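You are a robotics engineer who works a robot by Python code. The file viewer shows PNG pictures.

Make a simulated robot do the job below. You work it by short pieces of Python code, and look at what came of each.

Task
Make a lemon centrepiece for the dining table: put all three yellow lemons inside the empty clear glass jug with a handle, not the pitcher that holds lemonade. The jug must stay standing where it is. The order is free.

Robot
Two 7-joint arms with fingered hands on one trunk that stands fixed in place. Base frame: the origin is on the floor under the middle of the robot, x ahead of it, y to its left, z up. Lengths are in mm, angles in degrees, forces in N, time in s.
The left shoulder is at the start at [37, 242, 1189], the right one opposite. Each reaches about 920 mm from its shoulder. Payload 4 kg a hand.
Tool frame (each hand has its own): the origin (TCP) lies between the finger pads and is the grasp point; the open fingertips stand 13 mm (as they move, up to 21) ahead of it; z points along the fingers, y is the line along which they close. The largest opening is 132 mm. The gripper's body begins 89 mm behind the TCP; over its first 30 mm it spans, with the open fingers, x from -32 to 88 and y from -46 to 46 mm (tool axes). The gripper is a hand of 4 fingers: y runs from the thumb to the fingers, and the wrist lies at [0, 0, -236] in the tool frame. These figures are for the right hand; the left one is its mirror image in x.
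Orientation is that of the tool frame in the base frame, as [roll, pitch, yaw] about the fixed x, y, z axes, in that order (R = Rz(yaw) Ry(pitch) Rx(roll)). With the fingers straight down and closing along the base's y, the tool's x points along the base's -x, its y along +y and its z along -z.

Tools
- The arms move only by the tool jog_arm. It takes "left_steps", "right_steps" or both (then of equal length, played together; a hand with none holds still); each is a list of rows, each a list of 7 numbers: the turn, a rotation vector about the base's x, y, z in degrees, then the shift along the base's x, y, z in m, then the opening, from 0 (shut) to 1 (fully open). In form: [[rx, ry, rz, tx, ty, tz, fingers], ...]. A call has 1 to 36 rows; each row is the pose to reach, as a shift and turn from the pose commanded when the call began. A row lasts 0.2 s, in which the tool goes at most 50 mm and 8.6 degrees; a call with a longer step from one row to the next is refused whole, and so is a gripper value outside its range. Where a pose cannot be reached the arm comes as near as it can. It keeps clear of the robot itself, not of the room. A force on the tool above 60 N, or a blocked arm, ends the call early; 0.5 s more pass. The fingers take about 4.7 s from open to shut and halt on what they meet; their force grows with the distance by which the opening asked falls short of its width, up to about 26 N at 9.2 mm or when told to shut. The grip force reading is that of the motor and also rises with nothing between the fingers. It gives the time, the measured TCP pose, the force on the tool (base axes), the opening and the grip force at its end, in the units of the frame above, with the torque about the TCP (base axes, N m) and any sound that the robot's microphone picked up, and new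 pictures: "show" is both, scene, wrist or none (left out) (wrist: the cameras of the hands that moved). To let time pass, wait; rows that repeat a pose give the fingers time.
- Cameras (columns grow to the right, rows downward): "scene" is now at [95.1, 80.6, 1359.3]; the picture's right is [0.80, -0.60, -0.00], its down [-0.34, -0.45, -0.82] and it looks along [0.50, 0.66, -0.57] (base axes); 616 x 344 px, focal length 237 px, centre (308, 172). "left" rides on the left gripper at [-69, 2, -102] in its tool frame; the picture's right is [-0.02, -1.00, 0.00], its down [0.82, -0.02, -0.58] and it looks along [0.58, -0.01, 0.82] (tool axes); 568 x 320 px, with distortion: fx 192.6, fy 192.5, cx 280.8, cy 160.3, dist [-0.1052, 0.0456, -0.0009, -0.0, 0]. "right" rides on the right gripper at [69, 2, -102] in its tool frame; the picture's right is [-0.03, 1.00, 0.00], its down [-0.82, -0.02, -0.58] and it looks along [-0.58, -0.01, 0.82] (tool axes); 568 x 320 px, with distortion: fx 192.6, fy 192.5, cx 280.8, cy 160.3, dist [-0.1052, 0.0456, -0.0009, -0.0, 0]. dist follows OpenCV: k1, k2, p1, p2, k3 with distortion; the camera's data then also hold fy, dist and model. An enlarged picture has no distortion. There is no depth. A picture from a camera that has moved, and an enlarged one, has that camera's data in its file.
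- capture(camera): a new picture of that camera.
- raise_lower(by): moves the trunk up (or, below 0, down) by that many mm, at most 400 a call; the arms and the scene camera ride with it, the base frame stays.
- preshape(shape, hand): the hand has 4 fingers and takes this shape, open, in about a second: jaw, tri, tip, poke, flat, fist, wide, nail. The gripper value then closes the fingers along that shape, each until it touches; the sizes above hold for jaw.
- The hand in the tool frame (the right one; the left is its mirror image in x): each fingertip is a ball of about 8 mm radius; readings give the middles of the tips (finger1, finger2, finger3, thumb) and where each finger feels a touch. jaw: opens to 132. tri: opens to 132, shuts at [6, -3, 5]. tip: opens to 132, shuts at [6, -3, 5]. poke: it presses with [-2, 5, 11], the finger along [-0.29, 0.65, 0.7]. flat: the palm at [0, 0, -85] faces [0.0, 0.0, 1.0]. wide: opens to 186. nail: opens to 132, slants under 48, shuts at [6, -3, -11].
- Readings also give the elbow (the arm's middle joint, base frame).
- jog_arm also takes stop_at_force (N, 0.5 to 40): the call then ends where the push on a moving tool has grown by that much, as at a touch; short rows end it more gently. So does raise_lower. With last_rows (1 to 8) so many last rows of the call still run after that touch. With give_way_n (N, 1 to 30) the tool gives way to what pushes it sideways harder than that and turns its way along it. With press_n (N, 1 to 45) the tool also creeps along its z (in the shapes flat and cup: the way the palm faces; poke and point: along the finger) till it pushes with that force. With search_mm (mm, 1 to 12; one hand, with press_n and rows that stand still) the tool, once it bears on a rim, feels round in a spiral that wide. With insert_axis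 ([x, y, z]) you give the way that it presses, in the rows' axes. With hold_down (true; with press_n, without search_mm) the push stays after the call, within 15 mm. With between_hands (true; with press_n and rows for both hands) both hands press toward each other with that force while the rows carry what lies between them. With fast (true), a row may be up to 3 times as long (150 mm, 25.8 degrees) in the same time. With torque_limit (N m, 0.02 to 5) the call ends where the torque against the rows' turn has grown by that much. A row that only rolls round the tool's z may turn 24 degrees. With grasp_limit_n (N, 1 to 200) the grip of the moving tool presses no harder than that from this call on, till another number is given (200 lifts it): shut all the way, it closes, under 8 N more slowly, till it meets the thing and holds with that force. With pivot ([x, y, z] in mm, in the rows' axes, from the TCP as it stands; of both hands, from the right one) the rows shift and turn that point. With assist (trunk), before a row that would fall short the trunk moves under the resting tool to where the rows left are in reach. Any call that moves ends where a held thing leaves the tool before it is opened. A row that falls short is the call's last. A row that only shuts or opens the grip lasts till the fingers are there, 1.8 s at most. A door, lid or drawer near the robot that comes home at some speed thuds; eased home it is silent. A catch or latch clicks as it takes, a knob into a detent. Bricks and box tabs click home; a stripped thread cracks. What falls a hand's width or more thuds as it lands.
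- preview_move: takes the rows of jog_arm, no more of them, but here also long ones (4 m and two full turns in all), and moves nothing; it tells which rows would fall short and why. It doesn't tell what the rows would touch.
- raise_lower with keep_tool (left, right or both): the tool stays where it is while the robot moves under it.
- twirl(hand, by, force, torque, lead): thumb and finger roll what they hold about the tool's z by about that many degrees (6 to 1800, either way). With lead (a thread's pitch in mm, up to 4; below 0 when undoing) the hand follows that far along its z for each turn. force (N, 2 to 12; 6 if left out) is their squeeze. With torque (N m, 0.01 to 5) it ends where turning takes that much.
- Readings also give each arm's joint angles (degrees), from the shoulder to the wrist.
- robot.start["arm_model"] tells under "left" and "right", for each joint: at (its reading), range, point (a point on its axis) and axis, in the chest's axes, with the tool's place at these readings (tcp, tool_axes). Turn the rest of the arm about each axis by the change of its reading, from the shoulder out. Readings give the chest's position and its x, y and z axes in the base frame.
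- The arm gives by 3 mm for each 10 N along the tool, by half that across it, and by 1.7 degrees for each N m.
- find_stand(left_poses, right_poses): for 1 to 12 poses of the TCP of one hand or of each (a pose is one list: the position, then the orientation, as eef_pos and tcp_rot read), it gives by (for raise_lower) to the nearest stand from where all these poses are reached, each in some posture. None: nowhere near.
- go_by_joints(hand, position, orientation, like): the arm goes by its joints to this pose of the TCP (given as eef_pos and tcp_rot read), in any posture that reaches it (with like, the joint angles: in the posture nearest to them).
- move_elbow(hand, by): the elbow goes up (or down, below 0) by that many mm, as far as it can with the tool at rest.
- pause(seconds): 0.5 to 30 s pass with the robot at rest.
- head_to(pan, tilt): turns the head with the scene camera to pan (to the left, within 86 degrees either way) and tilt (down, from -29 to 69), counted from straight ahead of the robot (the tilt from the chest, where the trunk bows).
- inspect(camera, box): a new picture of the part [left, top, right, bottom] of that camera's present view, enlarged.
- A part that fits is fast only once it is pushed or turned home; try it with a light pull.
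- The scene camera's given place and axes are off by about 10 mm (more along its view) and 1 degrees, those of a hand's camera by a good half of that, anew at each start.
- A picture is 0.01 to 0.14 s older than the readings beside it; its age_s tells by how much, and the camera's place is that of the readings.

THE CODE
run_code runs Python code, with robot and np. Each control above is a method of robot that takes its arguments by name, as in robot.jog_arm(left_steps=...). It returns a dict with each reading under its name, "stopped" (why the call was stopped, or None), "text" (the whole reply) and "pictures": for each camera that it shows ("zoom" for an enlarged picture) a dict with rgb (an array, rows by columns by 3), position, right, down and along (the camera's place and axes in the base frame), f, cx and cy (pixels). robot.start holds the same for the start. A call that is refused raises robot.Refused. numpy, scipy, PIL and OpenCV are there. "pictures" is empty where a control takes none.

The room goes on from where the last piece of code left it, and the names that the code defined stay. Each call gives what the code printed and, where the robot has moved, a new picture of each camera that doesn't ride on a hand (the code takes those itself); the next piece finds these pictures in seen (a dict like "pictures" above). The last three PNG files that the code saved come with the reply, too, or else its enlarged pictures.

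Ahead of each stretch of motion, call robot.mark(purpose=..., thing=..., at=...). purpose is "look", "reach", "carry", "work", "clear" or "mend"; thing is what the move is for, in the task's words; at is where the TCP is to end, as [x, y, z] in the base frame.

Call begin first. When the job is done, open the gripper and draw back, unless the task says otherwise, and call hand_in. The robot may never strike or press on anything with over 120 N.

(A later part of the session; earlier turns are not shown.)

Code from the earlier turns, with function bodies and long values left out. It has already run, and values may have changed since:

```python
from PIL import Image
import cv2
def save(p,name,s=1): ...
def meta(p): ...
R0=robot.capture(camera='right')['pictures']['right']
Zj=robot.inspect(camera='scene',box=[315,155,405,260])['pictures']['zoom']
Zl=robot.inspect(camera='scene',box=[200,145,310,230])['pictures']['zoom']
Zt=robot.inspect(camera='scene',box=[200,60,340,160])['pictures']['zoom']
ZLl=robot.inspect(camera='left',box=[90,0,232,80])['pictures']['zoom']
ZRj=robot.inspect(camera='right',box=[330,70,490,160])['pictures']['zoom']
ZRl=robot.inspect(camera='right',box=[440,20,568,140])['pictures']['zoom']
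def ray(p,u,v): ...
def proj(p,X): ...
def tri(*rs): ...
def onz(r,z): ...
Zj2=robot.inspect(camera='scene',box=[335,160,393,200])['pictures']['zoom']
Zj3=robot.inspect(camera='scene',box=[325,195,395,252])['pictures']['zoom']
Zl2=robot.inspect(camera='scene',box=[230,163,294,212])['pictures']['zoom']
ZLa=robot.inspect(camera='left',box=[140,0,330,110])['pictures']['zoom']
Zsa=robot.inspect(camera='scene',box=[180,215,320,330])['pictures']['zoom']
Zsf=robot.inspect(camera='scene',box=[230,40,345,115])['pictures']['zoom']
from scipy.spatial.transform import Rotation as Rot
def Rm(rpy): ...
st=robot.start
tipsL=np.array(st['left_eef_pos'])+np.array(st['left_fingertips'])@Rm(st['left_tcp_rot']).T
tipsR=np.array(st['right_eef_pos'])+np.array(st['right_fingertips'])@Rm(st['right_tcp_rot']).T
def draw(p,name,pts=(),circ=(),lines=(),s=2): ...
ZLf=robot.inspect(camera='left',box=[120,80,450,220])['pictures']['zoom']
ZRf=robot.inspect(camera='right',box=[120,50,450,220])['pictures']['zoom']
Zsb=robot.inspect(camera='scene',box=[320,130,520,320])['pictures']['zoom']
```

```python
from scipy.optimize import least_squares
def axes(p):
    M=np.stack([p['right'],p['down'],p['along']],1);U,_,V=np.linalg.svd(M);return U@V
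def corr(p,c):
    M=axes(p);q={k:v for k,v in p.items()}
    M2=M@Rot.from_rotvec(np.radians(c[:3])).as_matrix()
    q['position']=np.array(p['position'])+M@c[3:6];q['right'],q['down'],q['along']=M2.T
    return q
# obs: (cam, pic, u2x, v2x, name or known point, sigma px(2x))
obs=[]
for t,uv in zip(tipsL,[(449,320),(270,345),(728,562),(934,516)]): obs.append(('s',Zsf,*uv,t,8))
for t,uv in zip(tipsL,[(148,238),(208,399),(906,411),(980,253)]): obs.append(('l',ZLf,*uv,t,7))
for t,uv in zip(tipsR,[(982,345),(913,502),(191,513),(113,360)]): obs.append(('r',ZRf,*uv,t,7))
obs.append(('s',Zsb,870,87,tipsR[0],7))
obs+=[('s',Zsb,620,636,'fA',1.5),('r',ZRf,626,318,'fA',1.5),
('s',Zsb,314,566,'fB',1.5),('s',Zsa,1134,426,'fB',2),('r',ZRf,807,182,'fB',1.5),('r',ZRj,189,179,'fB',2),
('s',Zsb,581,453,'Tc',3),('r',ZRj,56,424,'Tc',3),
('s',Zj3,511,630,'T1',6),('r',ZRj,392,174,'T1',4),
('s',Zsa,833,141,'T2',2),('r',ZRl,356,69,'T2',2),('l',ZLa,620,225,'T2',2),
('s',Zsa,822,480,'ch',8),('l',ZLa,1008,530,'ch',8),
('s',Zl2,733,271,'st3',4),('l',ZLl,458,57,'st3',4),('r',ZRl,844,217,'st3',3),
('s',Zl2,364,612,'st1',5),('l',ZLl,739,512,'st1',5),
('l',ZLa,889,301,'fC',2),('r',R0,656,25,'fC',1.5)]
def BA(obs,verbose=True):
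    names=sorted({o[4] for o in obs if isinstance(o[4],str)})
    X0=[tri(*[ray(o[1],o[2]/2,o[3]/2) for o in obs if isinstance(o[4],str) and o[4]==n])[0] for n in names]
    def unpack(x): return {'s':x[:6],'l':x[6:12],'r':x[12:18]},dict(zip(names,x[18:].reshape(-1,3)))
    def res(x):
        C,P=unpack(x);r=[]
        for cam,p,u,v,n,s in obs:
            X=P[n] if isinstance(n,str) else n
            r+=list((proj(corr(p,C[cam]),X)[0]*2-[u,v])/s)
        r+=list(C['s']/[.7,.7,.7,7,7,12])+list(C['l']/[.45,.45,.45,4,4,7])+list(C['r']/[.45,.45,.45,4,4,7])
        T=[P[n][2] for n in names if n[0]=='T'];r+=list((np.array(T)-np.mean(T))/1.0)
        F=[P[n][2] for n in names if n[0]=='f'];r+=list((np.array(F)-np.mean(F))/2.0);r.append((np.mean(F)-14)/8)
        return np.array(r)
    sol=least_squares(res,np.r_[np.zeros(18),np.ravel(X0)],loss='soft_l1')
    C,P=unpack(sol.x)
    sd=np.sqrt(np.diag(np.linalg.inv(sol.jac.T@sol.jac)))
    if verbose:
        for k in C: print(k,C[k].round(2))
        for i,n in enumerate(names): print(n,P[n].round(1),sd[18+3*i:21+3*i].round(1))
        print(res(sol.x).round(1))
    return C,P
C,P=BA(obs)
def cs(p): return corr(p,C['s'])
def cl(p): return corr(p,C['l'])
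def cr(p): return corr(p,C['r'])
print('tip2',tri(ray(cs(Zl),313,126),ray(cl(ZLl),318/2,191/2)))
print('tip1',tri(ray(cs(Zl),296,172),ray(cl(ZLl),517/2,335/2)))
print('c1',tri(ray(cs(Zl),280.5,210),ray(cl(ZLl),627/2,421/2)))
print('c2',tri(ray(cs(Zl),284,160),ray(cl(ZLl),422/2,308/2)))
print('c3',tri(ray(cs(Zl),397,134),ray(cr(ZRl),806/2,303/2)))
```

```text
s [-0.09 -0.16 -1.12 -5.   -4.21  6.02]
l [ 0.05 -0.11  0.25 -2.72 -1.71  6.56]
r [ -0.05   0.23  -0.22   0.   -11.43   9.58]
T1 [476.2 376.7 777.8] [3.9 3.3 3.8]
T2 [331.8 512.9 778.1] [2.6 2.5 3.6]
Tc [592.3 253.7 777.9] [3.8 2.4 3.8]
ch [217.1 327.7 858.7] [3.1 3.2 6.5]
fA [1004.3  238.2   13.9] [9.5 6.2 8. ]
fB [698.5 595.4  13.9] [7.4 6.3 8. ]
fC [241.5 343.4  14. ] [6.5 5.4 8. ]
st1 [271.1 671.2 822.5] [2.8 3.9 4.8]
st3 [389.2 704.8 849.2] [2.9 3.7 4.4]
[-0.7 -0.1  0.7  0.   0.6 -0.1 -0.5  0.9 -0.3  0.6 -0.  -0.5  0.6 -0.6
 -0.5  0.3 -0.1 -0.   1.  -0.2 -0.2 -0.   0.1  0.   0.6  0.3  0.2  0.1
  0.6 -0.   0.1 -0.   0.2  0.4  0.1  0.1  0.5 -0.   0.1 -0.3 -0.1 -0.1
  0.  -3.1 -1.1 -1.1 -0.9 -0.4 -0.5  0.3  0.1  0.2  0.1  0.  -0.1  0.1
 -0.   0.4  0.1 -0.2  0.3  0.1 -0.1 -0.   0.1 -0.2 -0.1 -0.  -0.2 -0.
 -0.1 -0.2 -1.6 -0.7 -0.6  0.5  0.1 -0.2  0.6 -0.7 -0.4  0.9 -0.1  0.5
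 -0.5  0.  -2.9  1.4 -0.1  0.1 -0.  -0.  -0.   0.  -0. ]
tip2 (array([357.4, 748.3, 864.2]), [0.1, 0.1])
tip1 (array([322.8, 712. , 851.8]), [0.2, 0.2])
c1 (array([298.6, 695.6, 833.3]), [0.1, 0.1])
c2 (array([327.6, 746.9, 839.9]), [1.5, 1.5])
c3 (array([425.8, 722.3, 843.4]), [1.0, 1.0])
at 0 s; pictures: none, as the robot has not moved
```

```python
bot=[(370,355),(430,298),(515,281),(600,295),(690,345),(745,420),(700,570),(620,595),(510,580),(400,510)]
B=np.array([onz(ray(cs(Zj3),u/2,v/2),782) for u,v in bot])
def circfit(P):
    A=np.c_[2*P[:,:2],np.ones(len(P))];s=np.linalg.lstsq(A,(P[:,:2]**2).sum(1),rcond=None)[0];r=np.sqrt(s[2]+s[0]**2+s[1]**2)
    return s[:2].round(1),r.round(1),(np.linalg.norm(P[:,:2]-s[:2],axis=1)-r).round(1)
print('bottom scene',circfit(B))
botR=[(312,300),(325,250),(380,190),(562,230),(550,290),(505,345),(440,380),(380,385),(330,355)]
print('bottom right',circfit(np.array([onz(ray(cr(ZRj),u/2,v/2),782) for u,v in botR])))
rimS=[(297,310),(305,260),(335,215),(390,180),(460,155),(540,146),(620,148),(700,162),(780,192),(850,235),(905,290),(935,345),(938,395),(915,445),(870,490),(830,530),(795,565),(740,582),(680,574),(620,552),(560,522),(500,496),(430,465),(370,425),(325,382),(303,345)]
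rimR=[(617,425),(640,402),(690,383),(750,368),(800,356),(850,352),(895,365),(925,392),(938,430),(930,475),(905,520),(870,555)]
from scipy.interpolate import splprep,splev
tck,_=splprep(np.array(rimS+[rimS[0]]).T,s=20,per=True);RS=np.array(splev(np.linspace(0,1,400),tck)).T
raysS=[ray(cs(Zj2),u/2,v/2) for u,v in RS]
for u,v in rimR:
    o,d=ray(cr(ZRj),u/2,v/2)
    e=np.array([np.dot(np.cross(d,d2),o2-o)/np.linalg.norm(np.cross(d,d2)) for o2,d2 in raysS])
    idx=np.where(e[:-1]*e[1:]<0)[0]
    if not len(idx): idx=[np.argmin(abs(e))]
    print((u,v),[(RS[i].round(),tri((o,d),raysS[i])) for i in idx])
```

```text
bottom scene (array([523.9, 409.8]), np.float64(52.6), array([-0.5,  1.1,  0.9,  0. , -0.9, -1.2,  1.2,  0.9, -0.4, -1.2]))
bottom right (array([521.6, 410. ]), np.float64(52.9), array([ 0.1,  1.2, -0.3, -1.1,  0.6,  0.7,  0.2, -0.3, -1.2]))
(617, 425) [(array([771., 575.]), (array([492.3, 352.9, 988.4]), [0.2, 0.2]))]
(640, 402) [(array([810., 551.]), (array([ 471.9,  334.5, 1015. ]), [0.1, 0.1])), (array([726., 582.]), (array([483.8, 354.5, 990.5]), [0.0, 0.0]))]
(690, 383) [(array([897., 466.]), (array([ 446.8,  309.1, 1057.4]), [0.0, 0.0])), (array([626., 554.]), (array([479.2, 368.5, 988.2]), [0.0, 0.0]))]
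(750, 368) [(array([940., 381.]), (array([ 430.7,  296.3, 1085.2]), [0.0, 0.0])), (array([534., 510.]), (array([473.9, 381.9, 990. ]), [0.1, 0.1]))]
(800, 356) [(array([928., 329.]), (array([ 423.1,  294.5, 1096.7]), [0.0, 0.0])), (array([450., 474.]), (array([471. , 395.7, 989. ]), [0.0, 0.0]))]
(850, 352) [(array([896., 279.]), (array([ 419.7,  297.6, 1103.1]), [0.0, 0.0])), (array([378., 433.]), (array([470.3, 409.8, 988.3]), [0.2, 0.2]))]
(895, 365) [(array([837., 225.]), (array([ 422.7,  308.2, 1102.8]), [0.2, 0.2])), (array([320., 375.]), (array([475.6, 427.4, 985.8]), [0.3, 0.3]))]
(925, 392) [(array([764., 185.]), (array([ 432.3,  325.4, 1094.9]), [0.1, 0.1])), (array([297., 315.]), (array([485.1, 442.2, 984.5]), [0.3, 0.3]))]
(938, 430) [(array([308., 253.]), (array([497.4, 452.6, 985.1]), [0.1, 0.1])), (array([671., 156.]), (array([ 449.9,  351.9, 1077.4]), [0.1, 0.1]))]
(930, 475) [(array([348., 203.]), (array([513.4, 459.9, 984.1]), [0.0, 0.0])), (array([576., 145.]), (array([ 477.2,  388.2, 1048.7]), [0.1, 0.1]))]
(905, 520) [(array([427., 165.]), (array([526.8, 456. , 988.5]), [0.0, 0.0])), (array([480., 152.]), (array([ 516.5,  437. , 1005.6]), [0.0, 0.0]))]
(870, 555) [(array([388., 180.]), (array([566.9, 498.6, 946. ]), [0.0, 0.0])), (array([521., 146.]), (array([535.1, 444.1, 995.5]), [0.0, 0.0]))]
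at 0 s; pictures: none, as the robot has not moved
```

```python
RIM=np.array([onz(r,988) for r in raysS])
print(RIM[::16])
from scipy.optimize import minimize
f=lambda c:-np.min(np.linalg.norm(RIM[:,:2]-c,axis=1))
s=minimize(f,[522,410],method='Nelder-Mead');print(s.x,-s.fun)
JC=s.x
d=RIM[:,:2]-JC
print(np.c_[np.degrees(np.arctan2(d[:,1],d[:,0])),np.linalg.norm(d,axis=1)][::12].round(0))
# jug profile from silhouettes
def profile(p,pts):
    for u,v in pts:
        o,dd=ray(p,u,v);t=np.dot(JC-o[:2],dd[:2])/np.dot(dd[:2],dd[:2]);X=o+t*dd
        print('z',X[2].round(),'r',np.linalg.norm(X[:2]-JC).round(1))
profile(cs(Zj),[(259,90),(255,112),(246,150),(237,180),(232,210),(233,240),(377,115),(369,145),(367,180),(364,210),(355,245)])
# lemon widths
for name,c,a,b in [('1',(298.6,695.6,833.3),(316,417),(524,550)),('2',(327.6,746.9,839.9),(325,250),(553,365)),('3',(425.8,722.3,843.4),(738,109),(908,315))]:
    r1=ray(cs(Zl2),a[0]/2,a[1]/2);r2=ray(cs(Zl2),b[0]/2,b[1]/2)
    print(name,np.arccos(r1[1]@r2[1])*np.linalg.norm(c-r1[0]))
```

```text
[[481.8 439.3 988. ]
 [496.1 450.7 988. ]
 [511.9 456.5 988. ]
 [525.8 456.7 988. ]
 [538.1 454.  988. ]
 [548.5 449.1 988. ]
 [557.  442.1 988. ]
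 [563.5 433.5 988. ]
 [567.8 423.6 988. ]
 [569.6 412.4 988. ]
 [568.3 400.1 988. ]
 [563.3 386.9 988. ]
 [554.2 373.8 988. ]
 [540.3 364.1 988. ]
 [524.8 359.  988. ]
 [510.5 356.  988. ]
 [496.6 353.1 988. ]
 [486.4 356.3 988. ]
 [481.  363.5 988. ]
 [478.3 372.9 988. ]
 [476.  382.8 988. ]
 [473.1 392.3 988. ]
 [470.8 402.2 988. ]
 [470.6 413.6 988. ]
 [473.9 426.8 988. ]]
[519.47459901 408.03216237] 48.56322593152242
[[ 140.   49.]
 [ 124.   49.]
 [ 108.   49.]
 [  95.   49.]
 [  83.   49.]
 [  71.   49.]
 [  61.   50.]
 [  52.   50.]
 [  42.   51.]
 [  33.   51.]
 [  24.   51.]
 [  15.   51.]
 [   5.   50.]
 [  -5.   50.]
 [ -17.   49.]
 [ -30.   49.]
 [ -45.   49.]
 [ -59.   49.]
 [ -75.   49.]
 [ -88.   50.]
 [-100.   53.]
 [-110.   58.]
 [-118.   61.]
 [-125.   61.]
 [-131.   59.]
 [-137.   55.]
 [-144.   52.]
 [-153.   50.]
 [-161.   49.]
 [-170.   49.]
 [-179.   49.]
 [ 170.   49.]
 [ 158.   49.]
 [ 144.   49.]]
z 968.0 r 47.9
z 945.0 r 48.9
z 901.0 r 52.5
z 864.0 r 57.2
z 826.0 r 58.5
z 785.0 r 54.2
z 965.0 r 48.9
z 933.0 r 48.4
z 896.0 r 53.6
z 861.0 r 57.2
z 816.0 r 57.1
1 58.57761143869344
2 63.517354311893456
3 69.94078089782187
at 0 s; pictures: none, as the robot has not moved
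```

```python
out={1:[(cs(Zl2),[(291,490),(298,450),(320,414),(360,378),(410,352),(465,341),(490,352),(525,392),(548,430),(555,465),(545,515),(515,560),(470,590),(420,604),(385,610),(345,600),(315,560),(297,525)]),
        (cl(ZLl),[(512,345),(520,328),(560,320),(605,312),(650,325),(695,365),(725,415),(738,470),(740,505),(720,523),(665,530),(615,520),(570,485),(535,435),(517,385)])],
     2:[(cs(Zl2),[(330,392),(315,355),(306,312),(315,268),(345,228),(390,197),(440,185),(485,181),(520,178),(542,192),(555,245),(563,300),(558,345),(542,385)]),
        (cl(ZLl),[(318,188),(360,184),(410,195),(465,225),(515,268),(545,310),(515,425),(470,430),(420,423),(370,400),(325,355),(302,300),(297,255),(305,212)])],
     3:[(cs(Zl2),[(694,205),(703,158),(735,113),(780,88),(835,78),(885,88),(925,120),(952,165),(963,215),(953,262),(920,305),(875,338),(825,348),(775,338),(735,312),(705,265)]),
        (cr(ZRl),[(679,330),(690,295),(725,258),(775,230),(820,218),(870,219),(910,230),(935,265),(925,305),(890,343),(840,370),(790,383),(750,389),(710,380),(686,358)]),
        (cl(ZLl),[(300,2),(335,23),(380,43),(425,55),(482,50),(500,25),(510,3)])]}
def axv(az,el): az,el=np.radians([az,el]);return np.array([np.cos(az)*np.cos(el),np.sin(az)*np.cos(el),np.sin(el)])
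ss=np.linspace(-1,1,61)
def sd_ray(o,d,c,a,R,sh):
    h,k,p=sh
    Q=c+np.outer(ss*h*R,a)-o
    return np.min(np.linalg.norm(np.cross(Q,d),axis=1)-R*(1-k*np.abs(ss)**p))
RAYS={k:[ray(p,u/2,v/2) for p,pts in v_ for u,v in pts] for k,v_ in out.items()}
def res(x):
    sh=(x[0],0.82,x[1]);r=[]
    for k in (1,2,3):
        y=x[2+6*(k-1):2+6*k];a=axv(y[3],y[4])
        r+=[sd_ray(o,d,y[:3],a,y[5],sh) for o,d in RAYS[k]]
        if k!=2: r+=list(0.5*(y[:3]-a*y[5]*(x[0]+.2)-P['st%d'%k]))
    return np.array(r)
sol=least_squares(res,[1.1,1.5,298.6,695.6,833.3,38,24,29,327.6,746.9,839.9,3,39,32,425.8,722.3,843.4,25,-8,35])
print(sol.x[:2],sol.x[2:].reshape(3,6).round(1),np.std(sol.fun))
SH=(sol.x[0],.82,sol.x[1]);LEM={k:sol.x[2+6*(k-1):2+6*k] for k in (1,2,3)}
# bowl inner rim
rimB=[(118,222),(130,190),(165,155),(205,122),(260,87),(320,53),(365,33),(405,34),(440,38),(478,55),(487,90),(478,122),(450,155),(410,192),(370,222),(320,253),(270,277),(225,282),(180,274),(140,255)]
tck,_=splprep(np.array(rimB+[rimB[0]]).T,s=5,per=True);RB=np.array(splev(np.linspace(0,1,600),tck)).T
raysB=[ray(cs(Zl),u,v) for u,v in RB]
for p,pts in [(cl(ZLa),[(228,10),(300,150),(360,290),(385,420),(365,520),(240,590),(100,555),(10,465)]),(cr(ZRl),[(760,10),(700,160),(660,300),(650,450),(735,550),(900,520),(1060,430)])]:
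  for u,v in pts:
    o,d=ray(p,u/2,v/2)
    e=np.array([np.dot(np.cross(d,d2),o2-o)/np.linalg.norm(np.cross(d,d2)) for o2,d2 in raysB])
    idx=np.where(e[:-1]*e[1:]<0)[0]
    print((u,v),[tri((o,d),raysB[i])[0] for i in idx])
print('tray front bottom',onz(ray(cs(Zt),280,335),778),'vase base front',onz(ray(cs(Zt),312,285),790),'tray r',onz(ray(cs(Zt),475,265),778))
```

```text
[1.05962939 1.12145941] [[297.7 692.5 835.7  36.6  20.6  29.4]
 [326.6 745.  839.9   7.2  38.4  31.2]
 [427.1 723.  841.4  27.8  -8.6  35.3]] 0.7361256819010213
(228, 10) [array([ 381.5,  559.9, 1036.1]), array([399.3, 642.5, 847.7])]
(300, 150) [array([ 354.4,  541.9, 1056.4]), array([356.8, 626.6, 849.1])]
(360, 290) [array([ 327.2,  527.8, 1073.9]), array([309.2, 613.3, 851.2])]
(385, 420) [array([ 300.1,  525.1, 1081.7]), array([257.2, 616.7, 844.8])]
(365, 520) [array([ 270.3,  544.4, 1061.8]), array([214.3, 633.8, 850.4])]
(240, 590) [array([221.9, 632.2, 978.7]), array([179.7, 702.9, 852.8])]
(100, 555) []
(10, 465) [array([237.9, 784.5, 862. ]), array([203. , 898.9, 705.6])]
(760, 10) [array([313. , 659.9, 803.3]), array([ 309.2, 1000. ,  496.6])]
(700, 160) [array([367.9, 651.8, 824.5]), array([ 522.8, 2490.3, -789.1])]
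(660, 300) [array([424.2, 658.2, 839.9]), array([ -715.2, -5676.5,  6174. ])]
(650, 450) [array([ -153.7, -1598.9,  2634.6]), array([491.2, 683.3, 857. ])]
(735, 550) [array([-1701. , -6072.1,  5533.6]), array([546.5, 766.4, 858.3])]
(900, 520) [array([ 740.9, 1597.9,  389. ]), array([544.7, 889. , 827.5])]
(1060, 430) []
tray front bottom [492.  985.6 778. ] vase base front [ 588.8 1069.   790. ] tray r [ 845.6 1002.2  778. ]
at 0 s; pictures: none, as the robot has not moved
```

```python
from scipy.spatial.transform import Slerp
from scipy.interpolate import BSpline
R_DOWN=Rot.from_matrix(np.diag([-1.,1,-1]))
def ori(yaw,tilt=0):  # tilt>0: fingers lean toward azimuth yaw
    return Rot.from_euler('z',yaw,degrees=True)*Rot.from_euler('y',-tilt,degrees=True)*R_DOWN
def sd_lem(X,y):
    a=axv(y[3],y[4]);h,k,p=SH;R=y[5]
    return np.min(np.linalg.norm(y[:3]+np.outer(ss*h*R,a)-X,axis=1)-R*(1-k*np.abs(ss)**p))
def clear(pos,R,w,y):
    return [round(min(sd_lem(pos+R.apply([sx*18,sy*(w/2+8),z]),y)-8 for z in np.linspace(-40,10,11)),1) for sx,sy in [(-1,1),(1,1),(1,-1),(-1,-1)]]
for yaw in (37,45,52,60):
  for w in (64,70):
    print(yaw,w,clear(LEM[1][:3],ori(yaw),w,LEM[1]),clear(LEM[1][:3],ori(yaw),w,LEM[2]))
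CUR={'p':np.array([284.1,412.0,1266.1]),'R':R_DOWN,'w':132.}
def plan(ctrl,R1,w1,vmax=42,rmax=7.5,n=None,rwin=(0,1),wwin=(0,1),cur=None):
    cur=cur or CUR
    Pn=np.array([cur['p']]+[np.array(c,float) for c in ctrl]);k=min(3,len(Pn)-1)
    kn=np.r_[[0]*k,np.linspace(0,1,len(Pn)-k+1),[1]*k]
    Q=BSpline(kn,Pn,k)(np.linspace(0,1,400));S=np.r_[0,np.cumsum(np.linalg.norm(np.diff(Q,axis=0),axis=1))]+np.arange(400)*1e-9
    rv=(R1*cur['R'].inv()).as_rotvec(degrees=True)
    def ease(t,a=.3):
        v=1/(1-a);return np.where(t<a,v*t*t/(2*a),np.where(t>1-a,1-v*(1-t)**2/(2*a),v*(t-a/2)))
    for N in range(n or 2,37):
        t=np.arange(N+1)/N;e=ease(t)
        X=np.stack([np.interp(e*S[-1],S,Q[:,i]) for i in range(3)],1)
        er=ease(np.clip((t-rwin[0])/(rwin[1]-rwin[0]),0,1))
        if np.linalg.norm(np.diff(X,axis=0),axis=1).max()<=vmax and np.diff(er).max()*np.linalg.norm(rv)<=rmax: break
    ew=np.clip((t-wwin[0])/(wwin[1]-wwin[0]),0,1)
    rows=[[*map(float,rv*er[i]),*map(float,(X[i]-cur['p'])/1000),float(np.clip((cur['w']+(w1-cur['w'])*ew[i])/132,0,1))] for i in range(1,N+1)]
    return rows,{'p':Pn[-1],'R':R1,'w':w1}
def brief(r):
    for k in ('stopped','clock','left_eef_pos','left_tcp_rot','left_force','left_gripper_width','left_finger_force','left_fingertips','left_joint angles','left_elbow'): print(k,r.get(k))
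    for k in r:
        if 'touch' in k or 'sound' in k or 'heard' in k: print(k,r[k])
def go(pl,**kw):
    rows,end=pl
    r=robot.jog_arm(left_steps=rows,**kw)
    if r['stopped']: CUR.update(p=np.array(r['left_eef_pos']),R=Rot.from_euler('xyz',r['left_tcp_rot'],degrees=True),w=end['w'])
    else: CUR.update(end)
    return r
def pose(p,R): return [*map(float,p),*map(float,R.as_euler('xyz',degrees=True))]
print(robot.find_stand(left_poses=[pose(LEM[1][:3],ori(45)),pose(LEM[2][:3],ori(7)),pose(LEM[3][:3],ori(28,35)),pose([520,409,1005],ori(45)),pose([520,409,1005],ori(0)),pose([520,409,1080],ori(0)),pose([520,409,1080],ori(30))])['text'])
pl=plan([[290,640,1130],[297.7,692.5,1020],[297.7,692.5,915]],ori(45),68,wwin=(0,.9))
print(len(pl[0]),robot.preview_move(left_steps=pl[0])['text'])
```

```text
37 64 [np.float64(6.4), np.float64(6.4), np.float64(6.4), np.float64(6.4)] [np.float64(-0.5), np.float64(34.3), np.float64(58.0), np.float64(35.0)]
37 70 [np.float64(9.2), np.float64(9.2), np.float64(9.2), np.float64(9.2)] [np.float64(0.6), np.float64(34.9), np.float64(60.0), np.float64(37.7)]
45 64 [np.float64(6.4), np.float64(6.4), np.float64(6.4), np.float64(6.4)] [np.float64(5.6), np.float64(39.2), np.float64(55.3), np.float64(29.9)]
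45 70 [np.float64(9.2), np.float64(9.2), np.float64(9.2), np.float64(9.2)] [np.float64(7.1), np.float64(40.1), np.float64(57.1), np.float64(32.4)]
52 64 [np.float64(6.4), np.float64(6.3), np.float64(6.4), np.float64(6.3)] [np.float64(10.9), np.float64(43.2), np.float64(52.5), np.float64(25.2)]
52 70 [np.float64(9.2), np.float64(9.1), np.float64(9.2), np.float64(9.1)] [np.float64(12.7), np.float64(44.3), np.float64(54.2), np.float64(27.6)]
60 64 [np.float64(6.4), np.float64(6.2), np.float64(6.4), np.float64(6.2)] [np.float64(16.9), np.float64(47.4), np.float64(49.0), np.float64(19.6)]
60 70 [np.float64(9.2), np.float64(9.0), np.float64(9.2), np.float64(9.0)] [np.float64(18.9), np.float64(48.7), np.float64(50.4), np.float64(21.8)]
by: -100.0
17 every row is in reach
left fingertips at the last pose, as now bent (base frame): [[257.0, 757.0, 909.0], [231.0, 732.0, 909.0], [336.0, 627.0, 909.0], [361.0, 653.0, 909.0]]
at 0 s; pictures: scene
```

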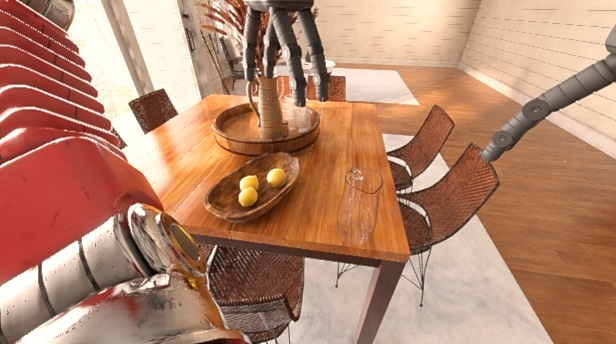

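```python
for nm,p,R in [('1',LEM[1][:3],ori(47)),('2',LEM[2][:3],ori(7)),('3',LEM[3][:3],ori(28,35)),('3v',LEM[3][:3],ori(28,0)),('j45',[520,409,1005],ori(45)),('j0',[520,409,1005],ori(0)),('jh0',[520,409,1080],ori(0)),('jh30',[520,409,1080],ori(30))]:
    p=np.array(p,float)
    pl=plan([p+[0,0,200],p],R,68)
    print(nm,robot.find_stand(left_poses=[pose(p,R)])['text'],'|',robot.preview_move(left_steps=pl[0])['text'].split('left fingertips')[0])
```

```text
1 by: 0.0 | every row is in reach

2 by: -100.0 | every row is in reach

3 by: 0.0 | every row is in reach

3v by: -200.0 | every row is in reach

j45 by: 0.0 | every row is in reach

j0 by: 0.0 | every row is in reach

jh0 by: 0.0 | every row is in reach

jh30 by: 0.0 | every row is in reach
at 0 s; pictures: scene
```

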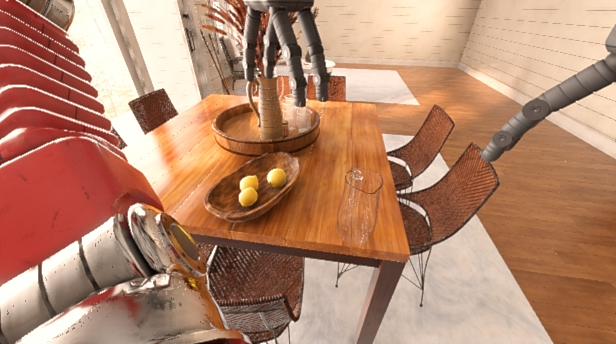

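```python
robot.mark(purpose='reach',thing='first lemon',at=[297.7,692.5,838])
pl=plan([[290,640,1130],[297.7,692.5,1020],[297.7,692.5,905]],ori(46),69,wwin=(0,.9))
r=go(pl,show='both');print(r['text'])
L1=r['pictures']['left'];S1=r['pictures']['scene']
def tips(r): return np.array(r['left_eef_pos'])+np.array(r['left_fingertips'])@Rm(r['left_tcp_rot']).T
ZL1=robot.inspect(camera='left',box=[130,0,430,200])['pictures']['zoom']
ZS1=robot.inspect(camera='scene',box=[180,100,320,230])['pictures']['zoom']
cc=[(LEM[k][:3],LEM[k][5]) for k in LEM]+[(t,8) for t in tips(r)]
draw(cl(ZL1),'a.png',[P['st1'],LEM[1][:3]],cc);draw(cs(ZS1),'b.png',[],cc)
```

```text
clock: 3.9
left_eef_pos: [297.3, 692.8, 905.2]
left_tcp_rot: [-179.9, 0.0, -134.0]
left_force: [0.1, 0.4, -0.2]
left_ft_torque: [-0.01, -0.02, -0.01]
left_gripper_width: 66.4
left_finger_force: 0.0
left_shape: jaw
left_fingertips: [[-18.9, 41.4, 5.2], [17.8, 39.5, 5.0], [18.4, -39.9, 4.9], [-17.8, -41.8, 4.5]]
left_joint angles: [33.3, 107.0, -56.1, 90.7, -74.0, 65.1, -58.7]
left_elbow: [14.4, 590.5, 1267.4]
right_eef_pos: [391.2, 72.9, 1243.7]
right_tcp_rot: [-179.9, -0.1, -180.0]
right_force: [-0.3, 0.4, -1.1]
right_ft_torque: [-0.02, 0.03, -0.01]
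right_gripper_width: 132.0
right_finger_force: 0.0
right_shape: jaw
right_fingertips: [[17.5, 73.7, 5.4], [-18.2, 74.3, 4.6], [-18.5, -74.4, 4.9], [18.1, -74.2, 4.7]]
right_joint angles: [115.0, 0.6, -66.6, 81.8, 109.7, -115.0, 0.0]
right_elbow: [360.9, -216.7, 1328.0]
left joints allow a turn about the tool's z of: [110.0, -300.0]
trunk travel left (down, up): [-416.0, 339.0]
chest position: [17.5, 0.4, 1194.3]
chest axes: [[0.9979, -0.0002, -0.0655], [0.0002, 1.0, 0.0001], [0.0655, -0.0001, 0.9979]]
head pan, tilt: [53.0, 34.5]
at 4 s; pictures: scene, a.png, b.png
```

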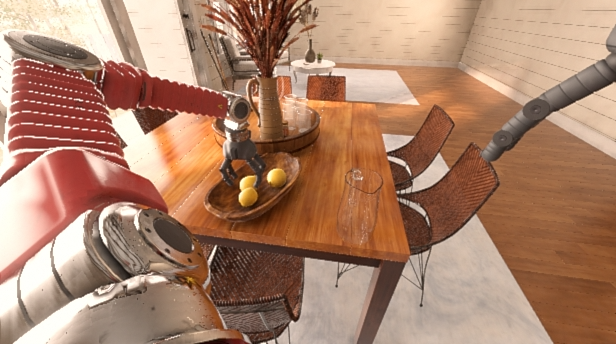

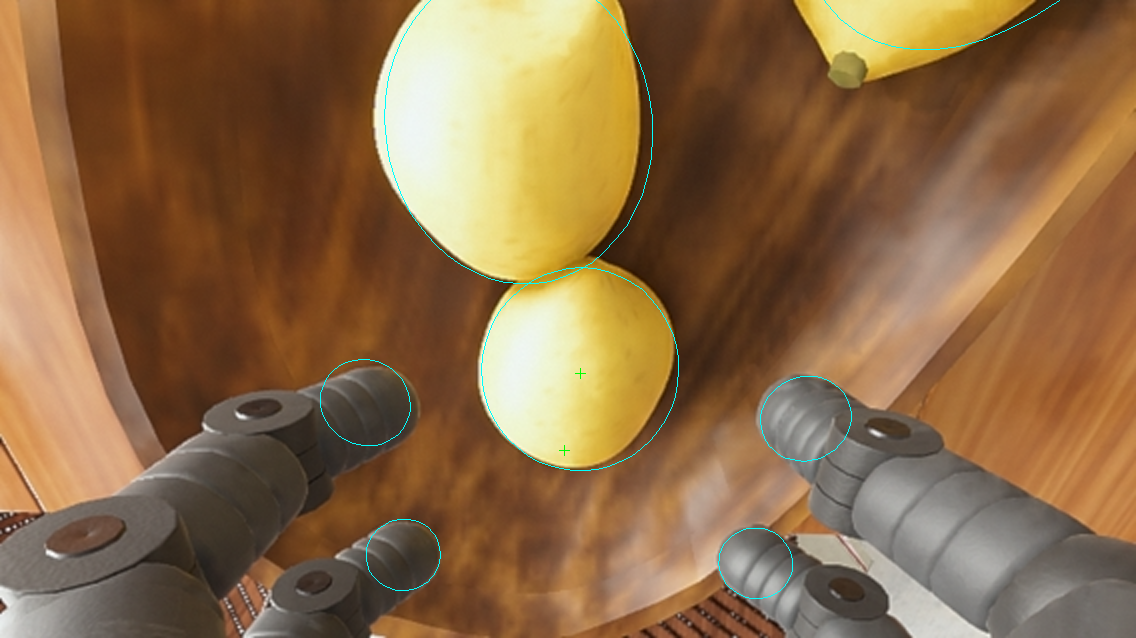

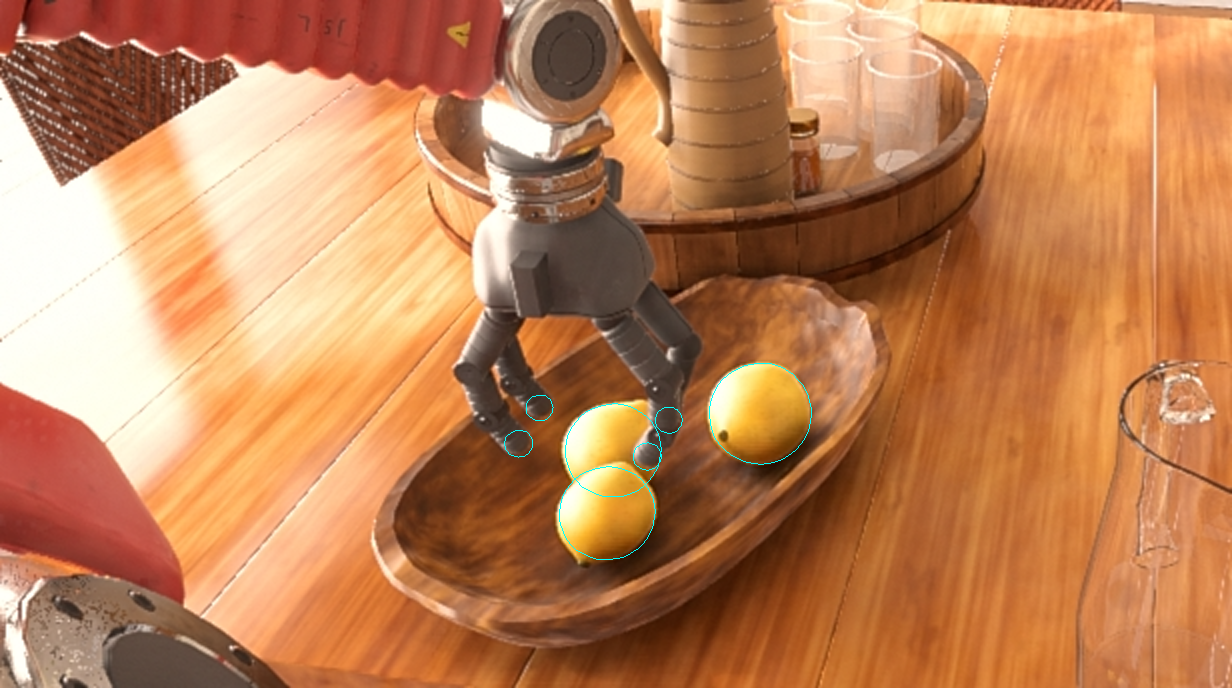

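```python
from scipy.ndimage import map_coordinates,gaussian_filter
def gray(p):
    g=np.log(np.asarray(p['rgb'],float)[...,0]+10);return gaussian_filter(g,.8)-gaussian_filter(g,8)
def sweep(x,y,views,zs=np.arange(785,850,1.),slopes=(0,)):
    G=[gray(v) for v in views];gx,gy=np.meshgrid(np.arange(-14,15,1.),np.arange(-10,11,1.));best=[]
    for sl in slopes:
      for z in zs:
        X=np.c_[x+gx.ravel(),y+gy.ravel(),z+sl*gy.ravel()];A=[]
        for v,g in zip(views,G):
            uv=proj(v,X);a=map_coordinates(g,[uv[:,1]-.5,uv[:,0]-.5],order=1);a-=a.mean();A.append(a/(np.linalg.norm(a)+1e-9))
        best.append((round(float(np.mean([A[i]@A[j] for i in range(len(A)) for j in range(i)])),2),z,sl))
    return sorted(best)[::-1][:2]
V=[cl(ZLl),cl(ZL1)]
for xy in [(315,651),(315,640),(345,672),(250,710),(262,745),(370,690),(300,795),(240,690)]:
    print(xy,sweep(*xy,V,slopes=(-1.2,-.9,-.6,-.3,0,.3,.6)))
print(tri(ray(cl(ZL1),847/2,70/2),ray(cs(Zl2),733/2,271/2),ray(cl(ZLl),458/2,57/2)),P['st3'])
Zp=robot.inspect(camera='scene',box=[240,70,330,145])['pictures']['zoom'];save(Zp,'a.png',2)
```

```text
(315, 651) [(0.78, np.float64(834.0), 0), (0.76, np.float64(833.0), 0)]
(315, 640) [(0.81, np.float64(814.0), -0.6), (0.8, np.float64(813.0), -0.6)]
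(345, 672) [(0.85, np.float64(805.0), 0), (0.81, np.float64(806.0), 0)]
(250, 710) [(0.62, np.float64(831.0), 0), (0.61, np.float64(832.0), 0)]
(262, 745) [(0.64, np.float64(808.0), 0), (0.64, np.float64(807.0), -0.3)]
(370, 690) [(0.86, np.float64(805.0), 0), (0.82, np.float64(806.0), 0)]
(300, 795) [(0.43, np.float64(833.0), -0.6), (0.43, np.float64(831.0), -0.3)]
(240, 690) [(0.71, np.float64(811.0), 0), (0.71, np.float64(810.0), -0.3)]
(array([389. , 706.8, 847.2]), [1.6, 1.5, 0.6]) [389.1666762  704.84288289 849.22277154]
at 4 s; pictures: a.png
```

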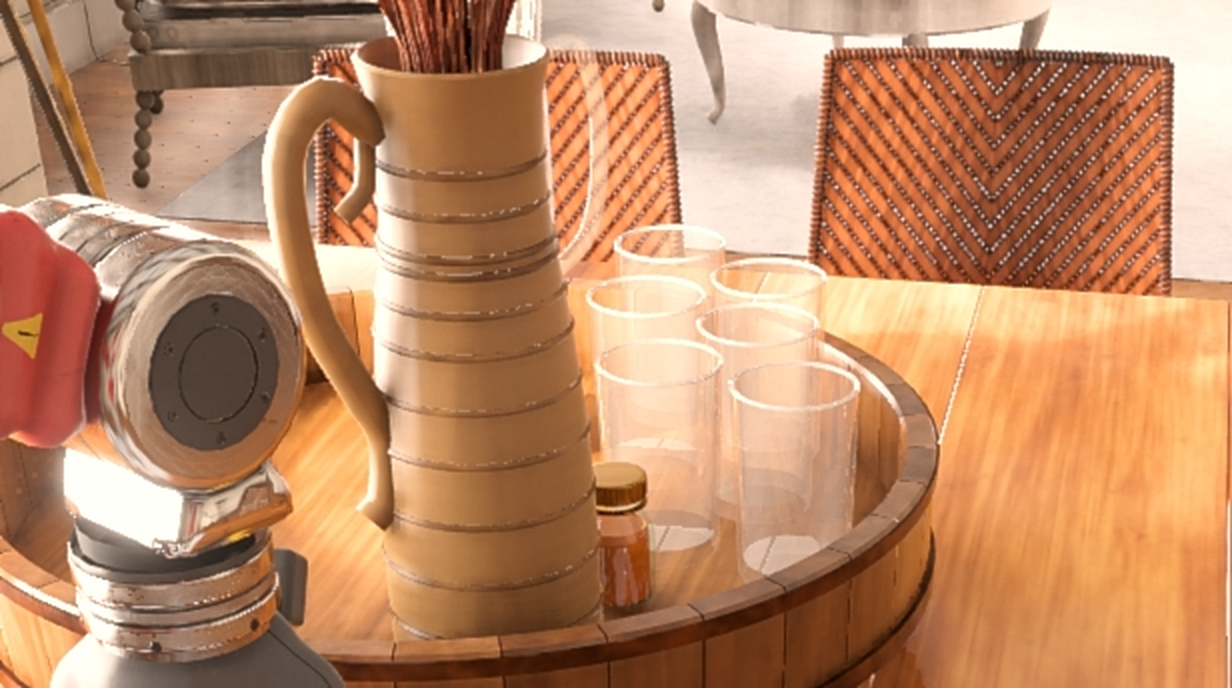

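```python
g=np.array([297.2,694.0,835.0])
robot.mark(purpose='reach',thing='first lemon',at=g.tolist())
def with_grip(pl,ws):
    rows,end=pl;rows=rows+[rows[-1][:6]+[w/132] for w in ws];end=dict(end,w=ws[-1]);return rows,end
r=go(with_grip(plan([g],ori(46),69,vmax=17),[0]),grasp_limit_n=12,show='both');print(r['text'].split('right_eef')[0]);print([k for k in r])
ZL2=robot.inspect(camera='left',box=[130,20,430,220])['pictures']['zoom']
ZS2=robot.inspect(camera='scene',box=[190,140,310,230])['pictures']['zoom']
cc=[(LEM[k][:3],LEM[k][5]) for k in LEM]+[(t,8) for t in tips(r)]
draw(cl(ZL2),'a.png',[LEM[1][:3]],cc);draw(cs(ZS2),'b.png',[],cc)
```

```text
clock: 7.5
left_eef_pos: [297.1, 693.4, 834.9]
left_tcp_rot: [-179.9, 0.1, -134.0]
left_force: [0.3, -0.2, 0.5]
left_ft_torque: [-0.02, -0.01, -0.03]
left_gripper_width: 42.9
left_finger_force: 12.1
left_shape: jaw
left_fingertips: [[-17.7, 26.2, 3.9], [18.1, 29.3, 5.6], [17.7, -26.5, 4.9], [-19.3, -29.4, 3.8]]
left_touch: [[-15.8, 21.3, 4.8], [15.6, 23.9, 4.6], [15.8, -21.0, 3.8], [-15.4, -25.2, 4.7]]
left_joint angles: [30.3, 101.2, -60.1, 87.3, -76.3, 58.0, -58.7]
left_elbow: [34.5, 593.6, 1236.8]

['stopped', 'text', 'clock', 'left_eef_pos', 'left_tcp_rot', 'left_force', 'left_ft_torque', 'left_gripper_width', 'left_finger_force', 'left_shape', 'left_fingertips', 'left_touch', 'left_joint angles', 'left_elbow', 'right_eef_pos', 'right_tcp_rot', 'right_force', 'right_ft_torque', 'right_gripper_width', 'right_finger_force', 'right_shape', 'right_fingertips', 'right_joint angles', 'right_elbow', "left joints allow a turn about the tool's z of", 'trunk travel left (down, up)', 'chest position', 'chest axes', 'head pan, tilt', 'pictures']
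at 7 s; pictures: scene, a.png, b.png
```

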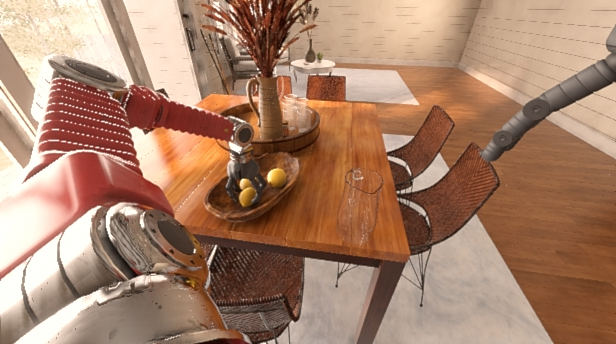

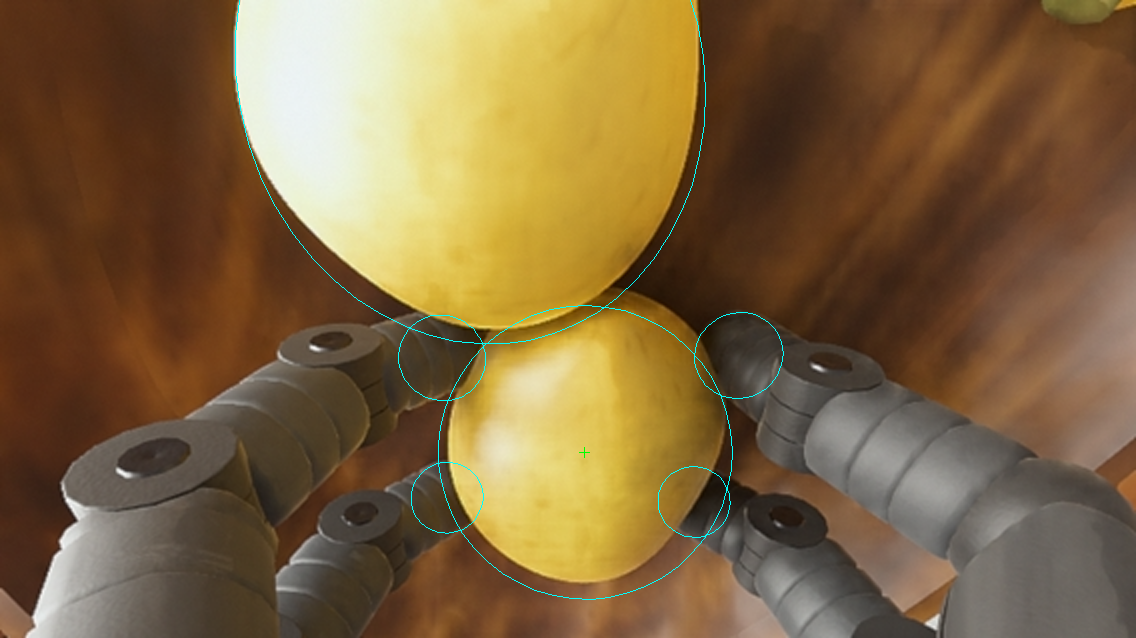

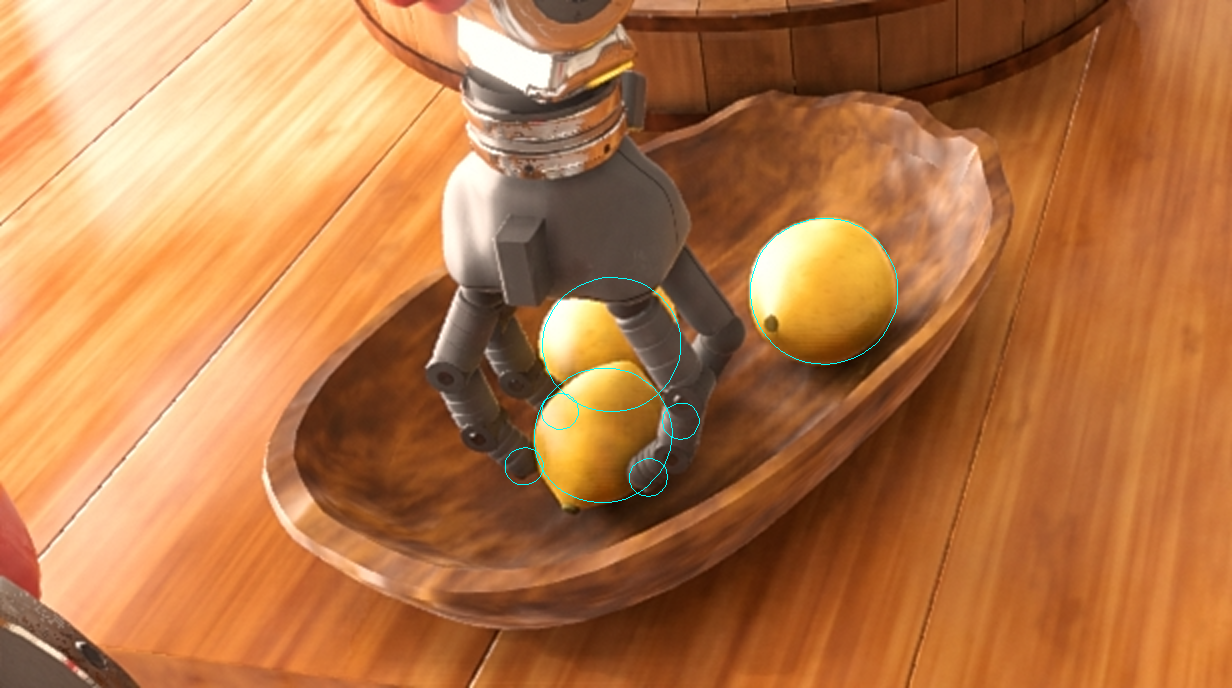

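```python
J=np.array([520.5,409.5])
robot.mark(purpose='carry',thing='first lemon',at=[520.5,409.5,1000])
pl=plan([[295,690,960],[330,640,1090],[500,435,1115],[*J,1040]],ori(46),0,vmax=42)
print((np.array(pl[0])[:,3:6]*1000+CUR['p']).round())
pv=robot.preview_move(left_steps=pl[0])['text'];print(pv)
if 'every row' in pv:
    r=go(pl,show='both');print(r['text'].split('right_eef')[0]);print(r['chest position'])
    ZL3=robot.inspect(camera='left',box=[130,0,430,200])['pictures']['zoom']
    ZS3=robot.inspect(camera='scene',box=[320,120,410,200])['pictures']['zoom']
    cc=[(t,8) for t in tips(r)]
    draw(cl(ZL3),'a.png',[[*J,988],[*J,782]],cc,[RIM]);draw(cs(ZS3),'b.png',[r['left_eef_pos']],cc,[RIM])
```

```text
[[ 297.  694.  839.]
 [ 297.  693.  849.]
 [ 297.  692.  867.]
 [ 298.  690.  892.]
 [ 300.  686.  924.]
 [ 306.  677.  962.]
 [ 316.  662.  999.]
 [ 332.  641. 1030.]
 [ 352.  615. 1054.]
 [ 375.  587. 1072.]
 [ 400.  556. 1084.]
 [ 426.  525. 1092.]
 [ 451.  494. 1095.]
 [ 476.  464. 1090.]
 [ 496.  440. 1080.]
 [ 509.  424. 1066.]
 [ 516.  415. 1053.]
 [ 520.  411. 1043.]
 [ 520.  410. 1040.]]
every row is in reach
left fingertips at the last pose, as now bent (base frame): [[513.0, 440.0, 1035.0], [486.0, 416.0, 1034.0], [525.0, 378.0, 1034.0], [553.0, 403.0, 1035.0]]
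clock: 12.6
left_eef_pos: [519.3, 408.6, 1040.3]
left_tcp_rot: [-179.9, 0.1, -134.0]
left_force: [-0.5, 0.1, -1.2]
left_ft_torque: [-0.01, -0.02, 0.0]
left_gripper_width: 43.2
left_finger_force: 11.7
left_shape: jaw
left_fingertips: [[-17.7, 26.2, 3.9], [18.1, 29.3, 5.6], [17.7, -26.5, 4.9], [-19.3, -29.4, 3.8]]
left_touch: [[-15.8, 20.6, 3.2], [15.9, 24.1, 4.5], [15.8, -21.1, 3.8], [-15.6, -25.1, 4.4]]
left_joint angles: [-35.3, 132.3, 26.6, 92.3, -57.3, 70.8, -23.6]
left_elbow: [215.2, 494.9, 1364.6]

[18.0, 0.6, 1194.3]
at 13 s; pictures: scene, a.png, b.png
```

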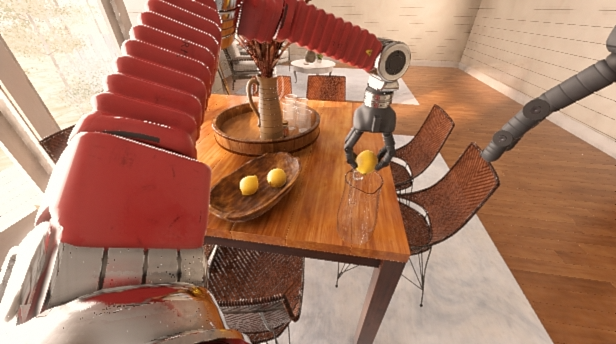

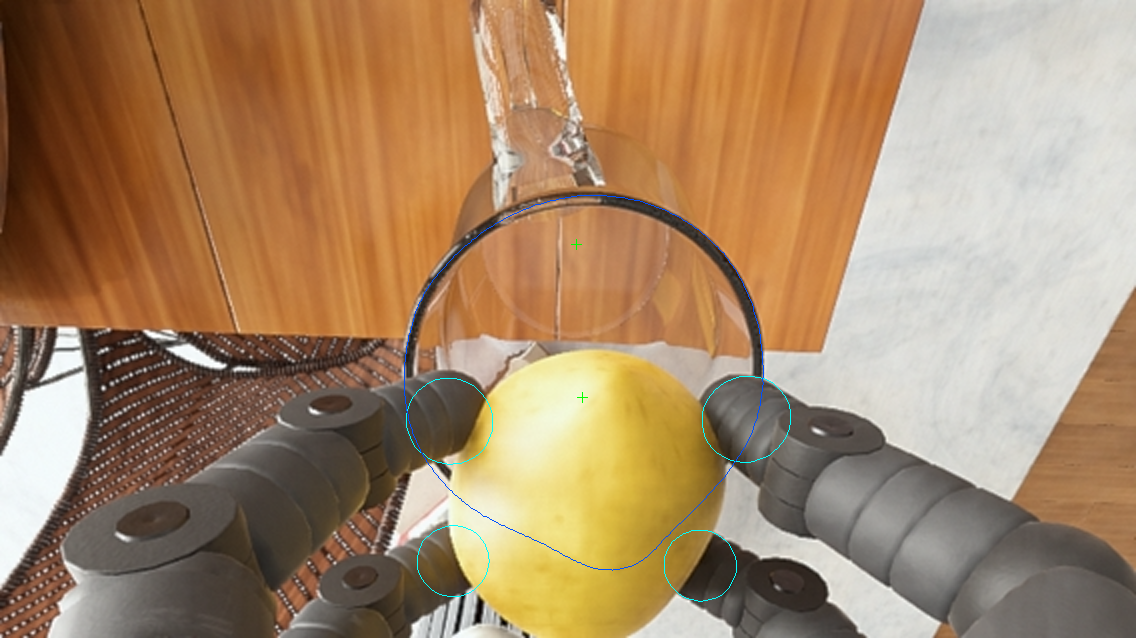

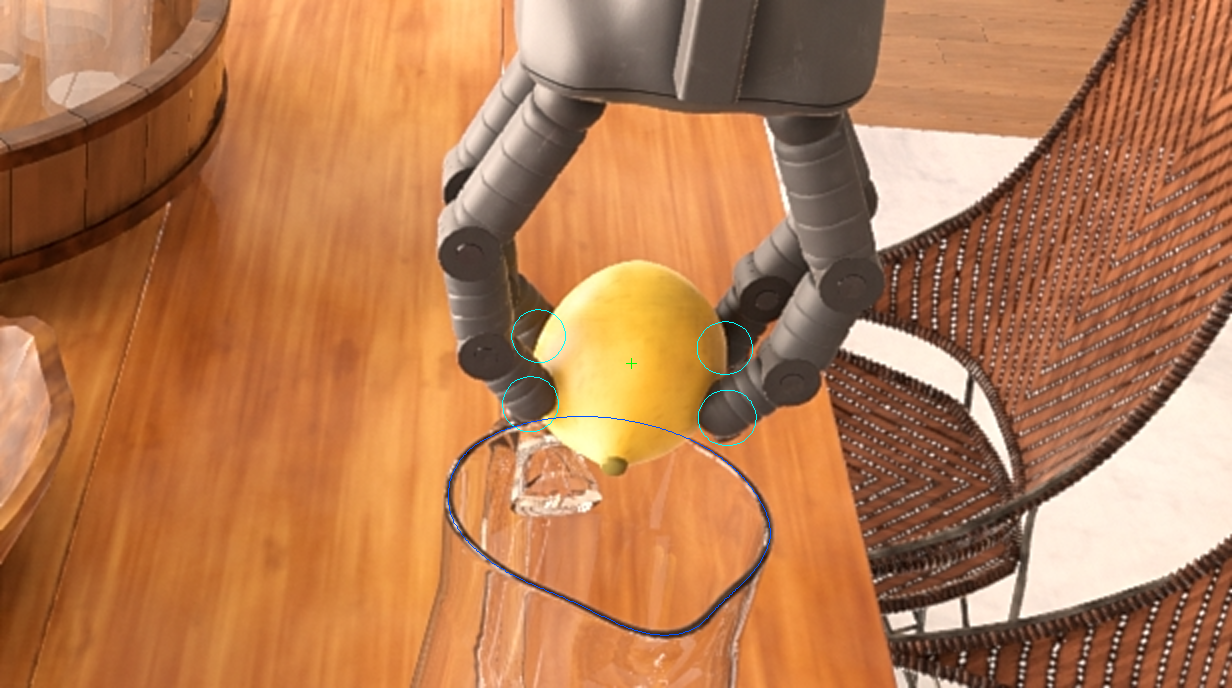

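```python
r=go(with_grip(plan([[521.2,410.0,1000]],ori(46),0,vmax=14),[54]),show='both');print(r['text'].split('right_eef')[0]);print(r['text'].split('head pan')[1])
ZL4=robot.inspect(camera='left',box=[130,0,430,200])['pictures']['zoom']
ZS4=robot.inspect(camera='scene',box=[315,150,405,255])['pictures']['zoom']
cc=[(t,8) for t in tips(r)]
draw(cl(ZL4),'a.png',[],cc,[RIM]);draw(cs(ZS4),'b.png',B,cc,[RIM])
```

```text
clock: 14.8
left_eef_pos: [519.3, 409.6, 999.0]
left_tcp_rot: [-179.9, 0.1, -134.0]
left_force: [-0.4, -0.4, 0.0]
left_ft_torque: [0.01, -0.01, 0.0]
left_gripper_width: 54.2
left_finger_force: 0.0
left_shape: jaw
left_fingertips: [[-17.9, 32.5, 4.9], [18.1, 34.6, 4.7], [18.2, -33.7, 5.0], [-18.6, -34.9, 5.6]]
left_joint angles: [-39.1, 132.1, 25.5, 93.4, -59.1, 65.8, -22.8]
left_elbow: [228.3, 497.6, 1352.8]

, tilt: [53.0, 34.5]
heard: thud
at 16 s; pictures: scene, a.png, b.png
```

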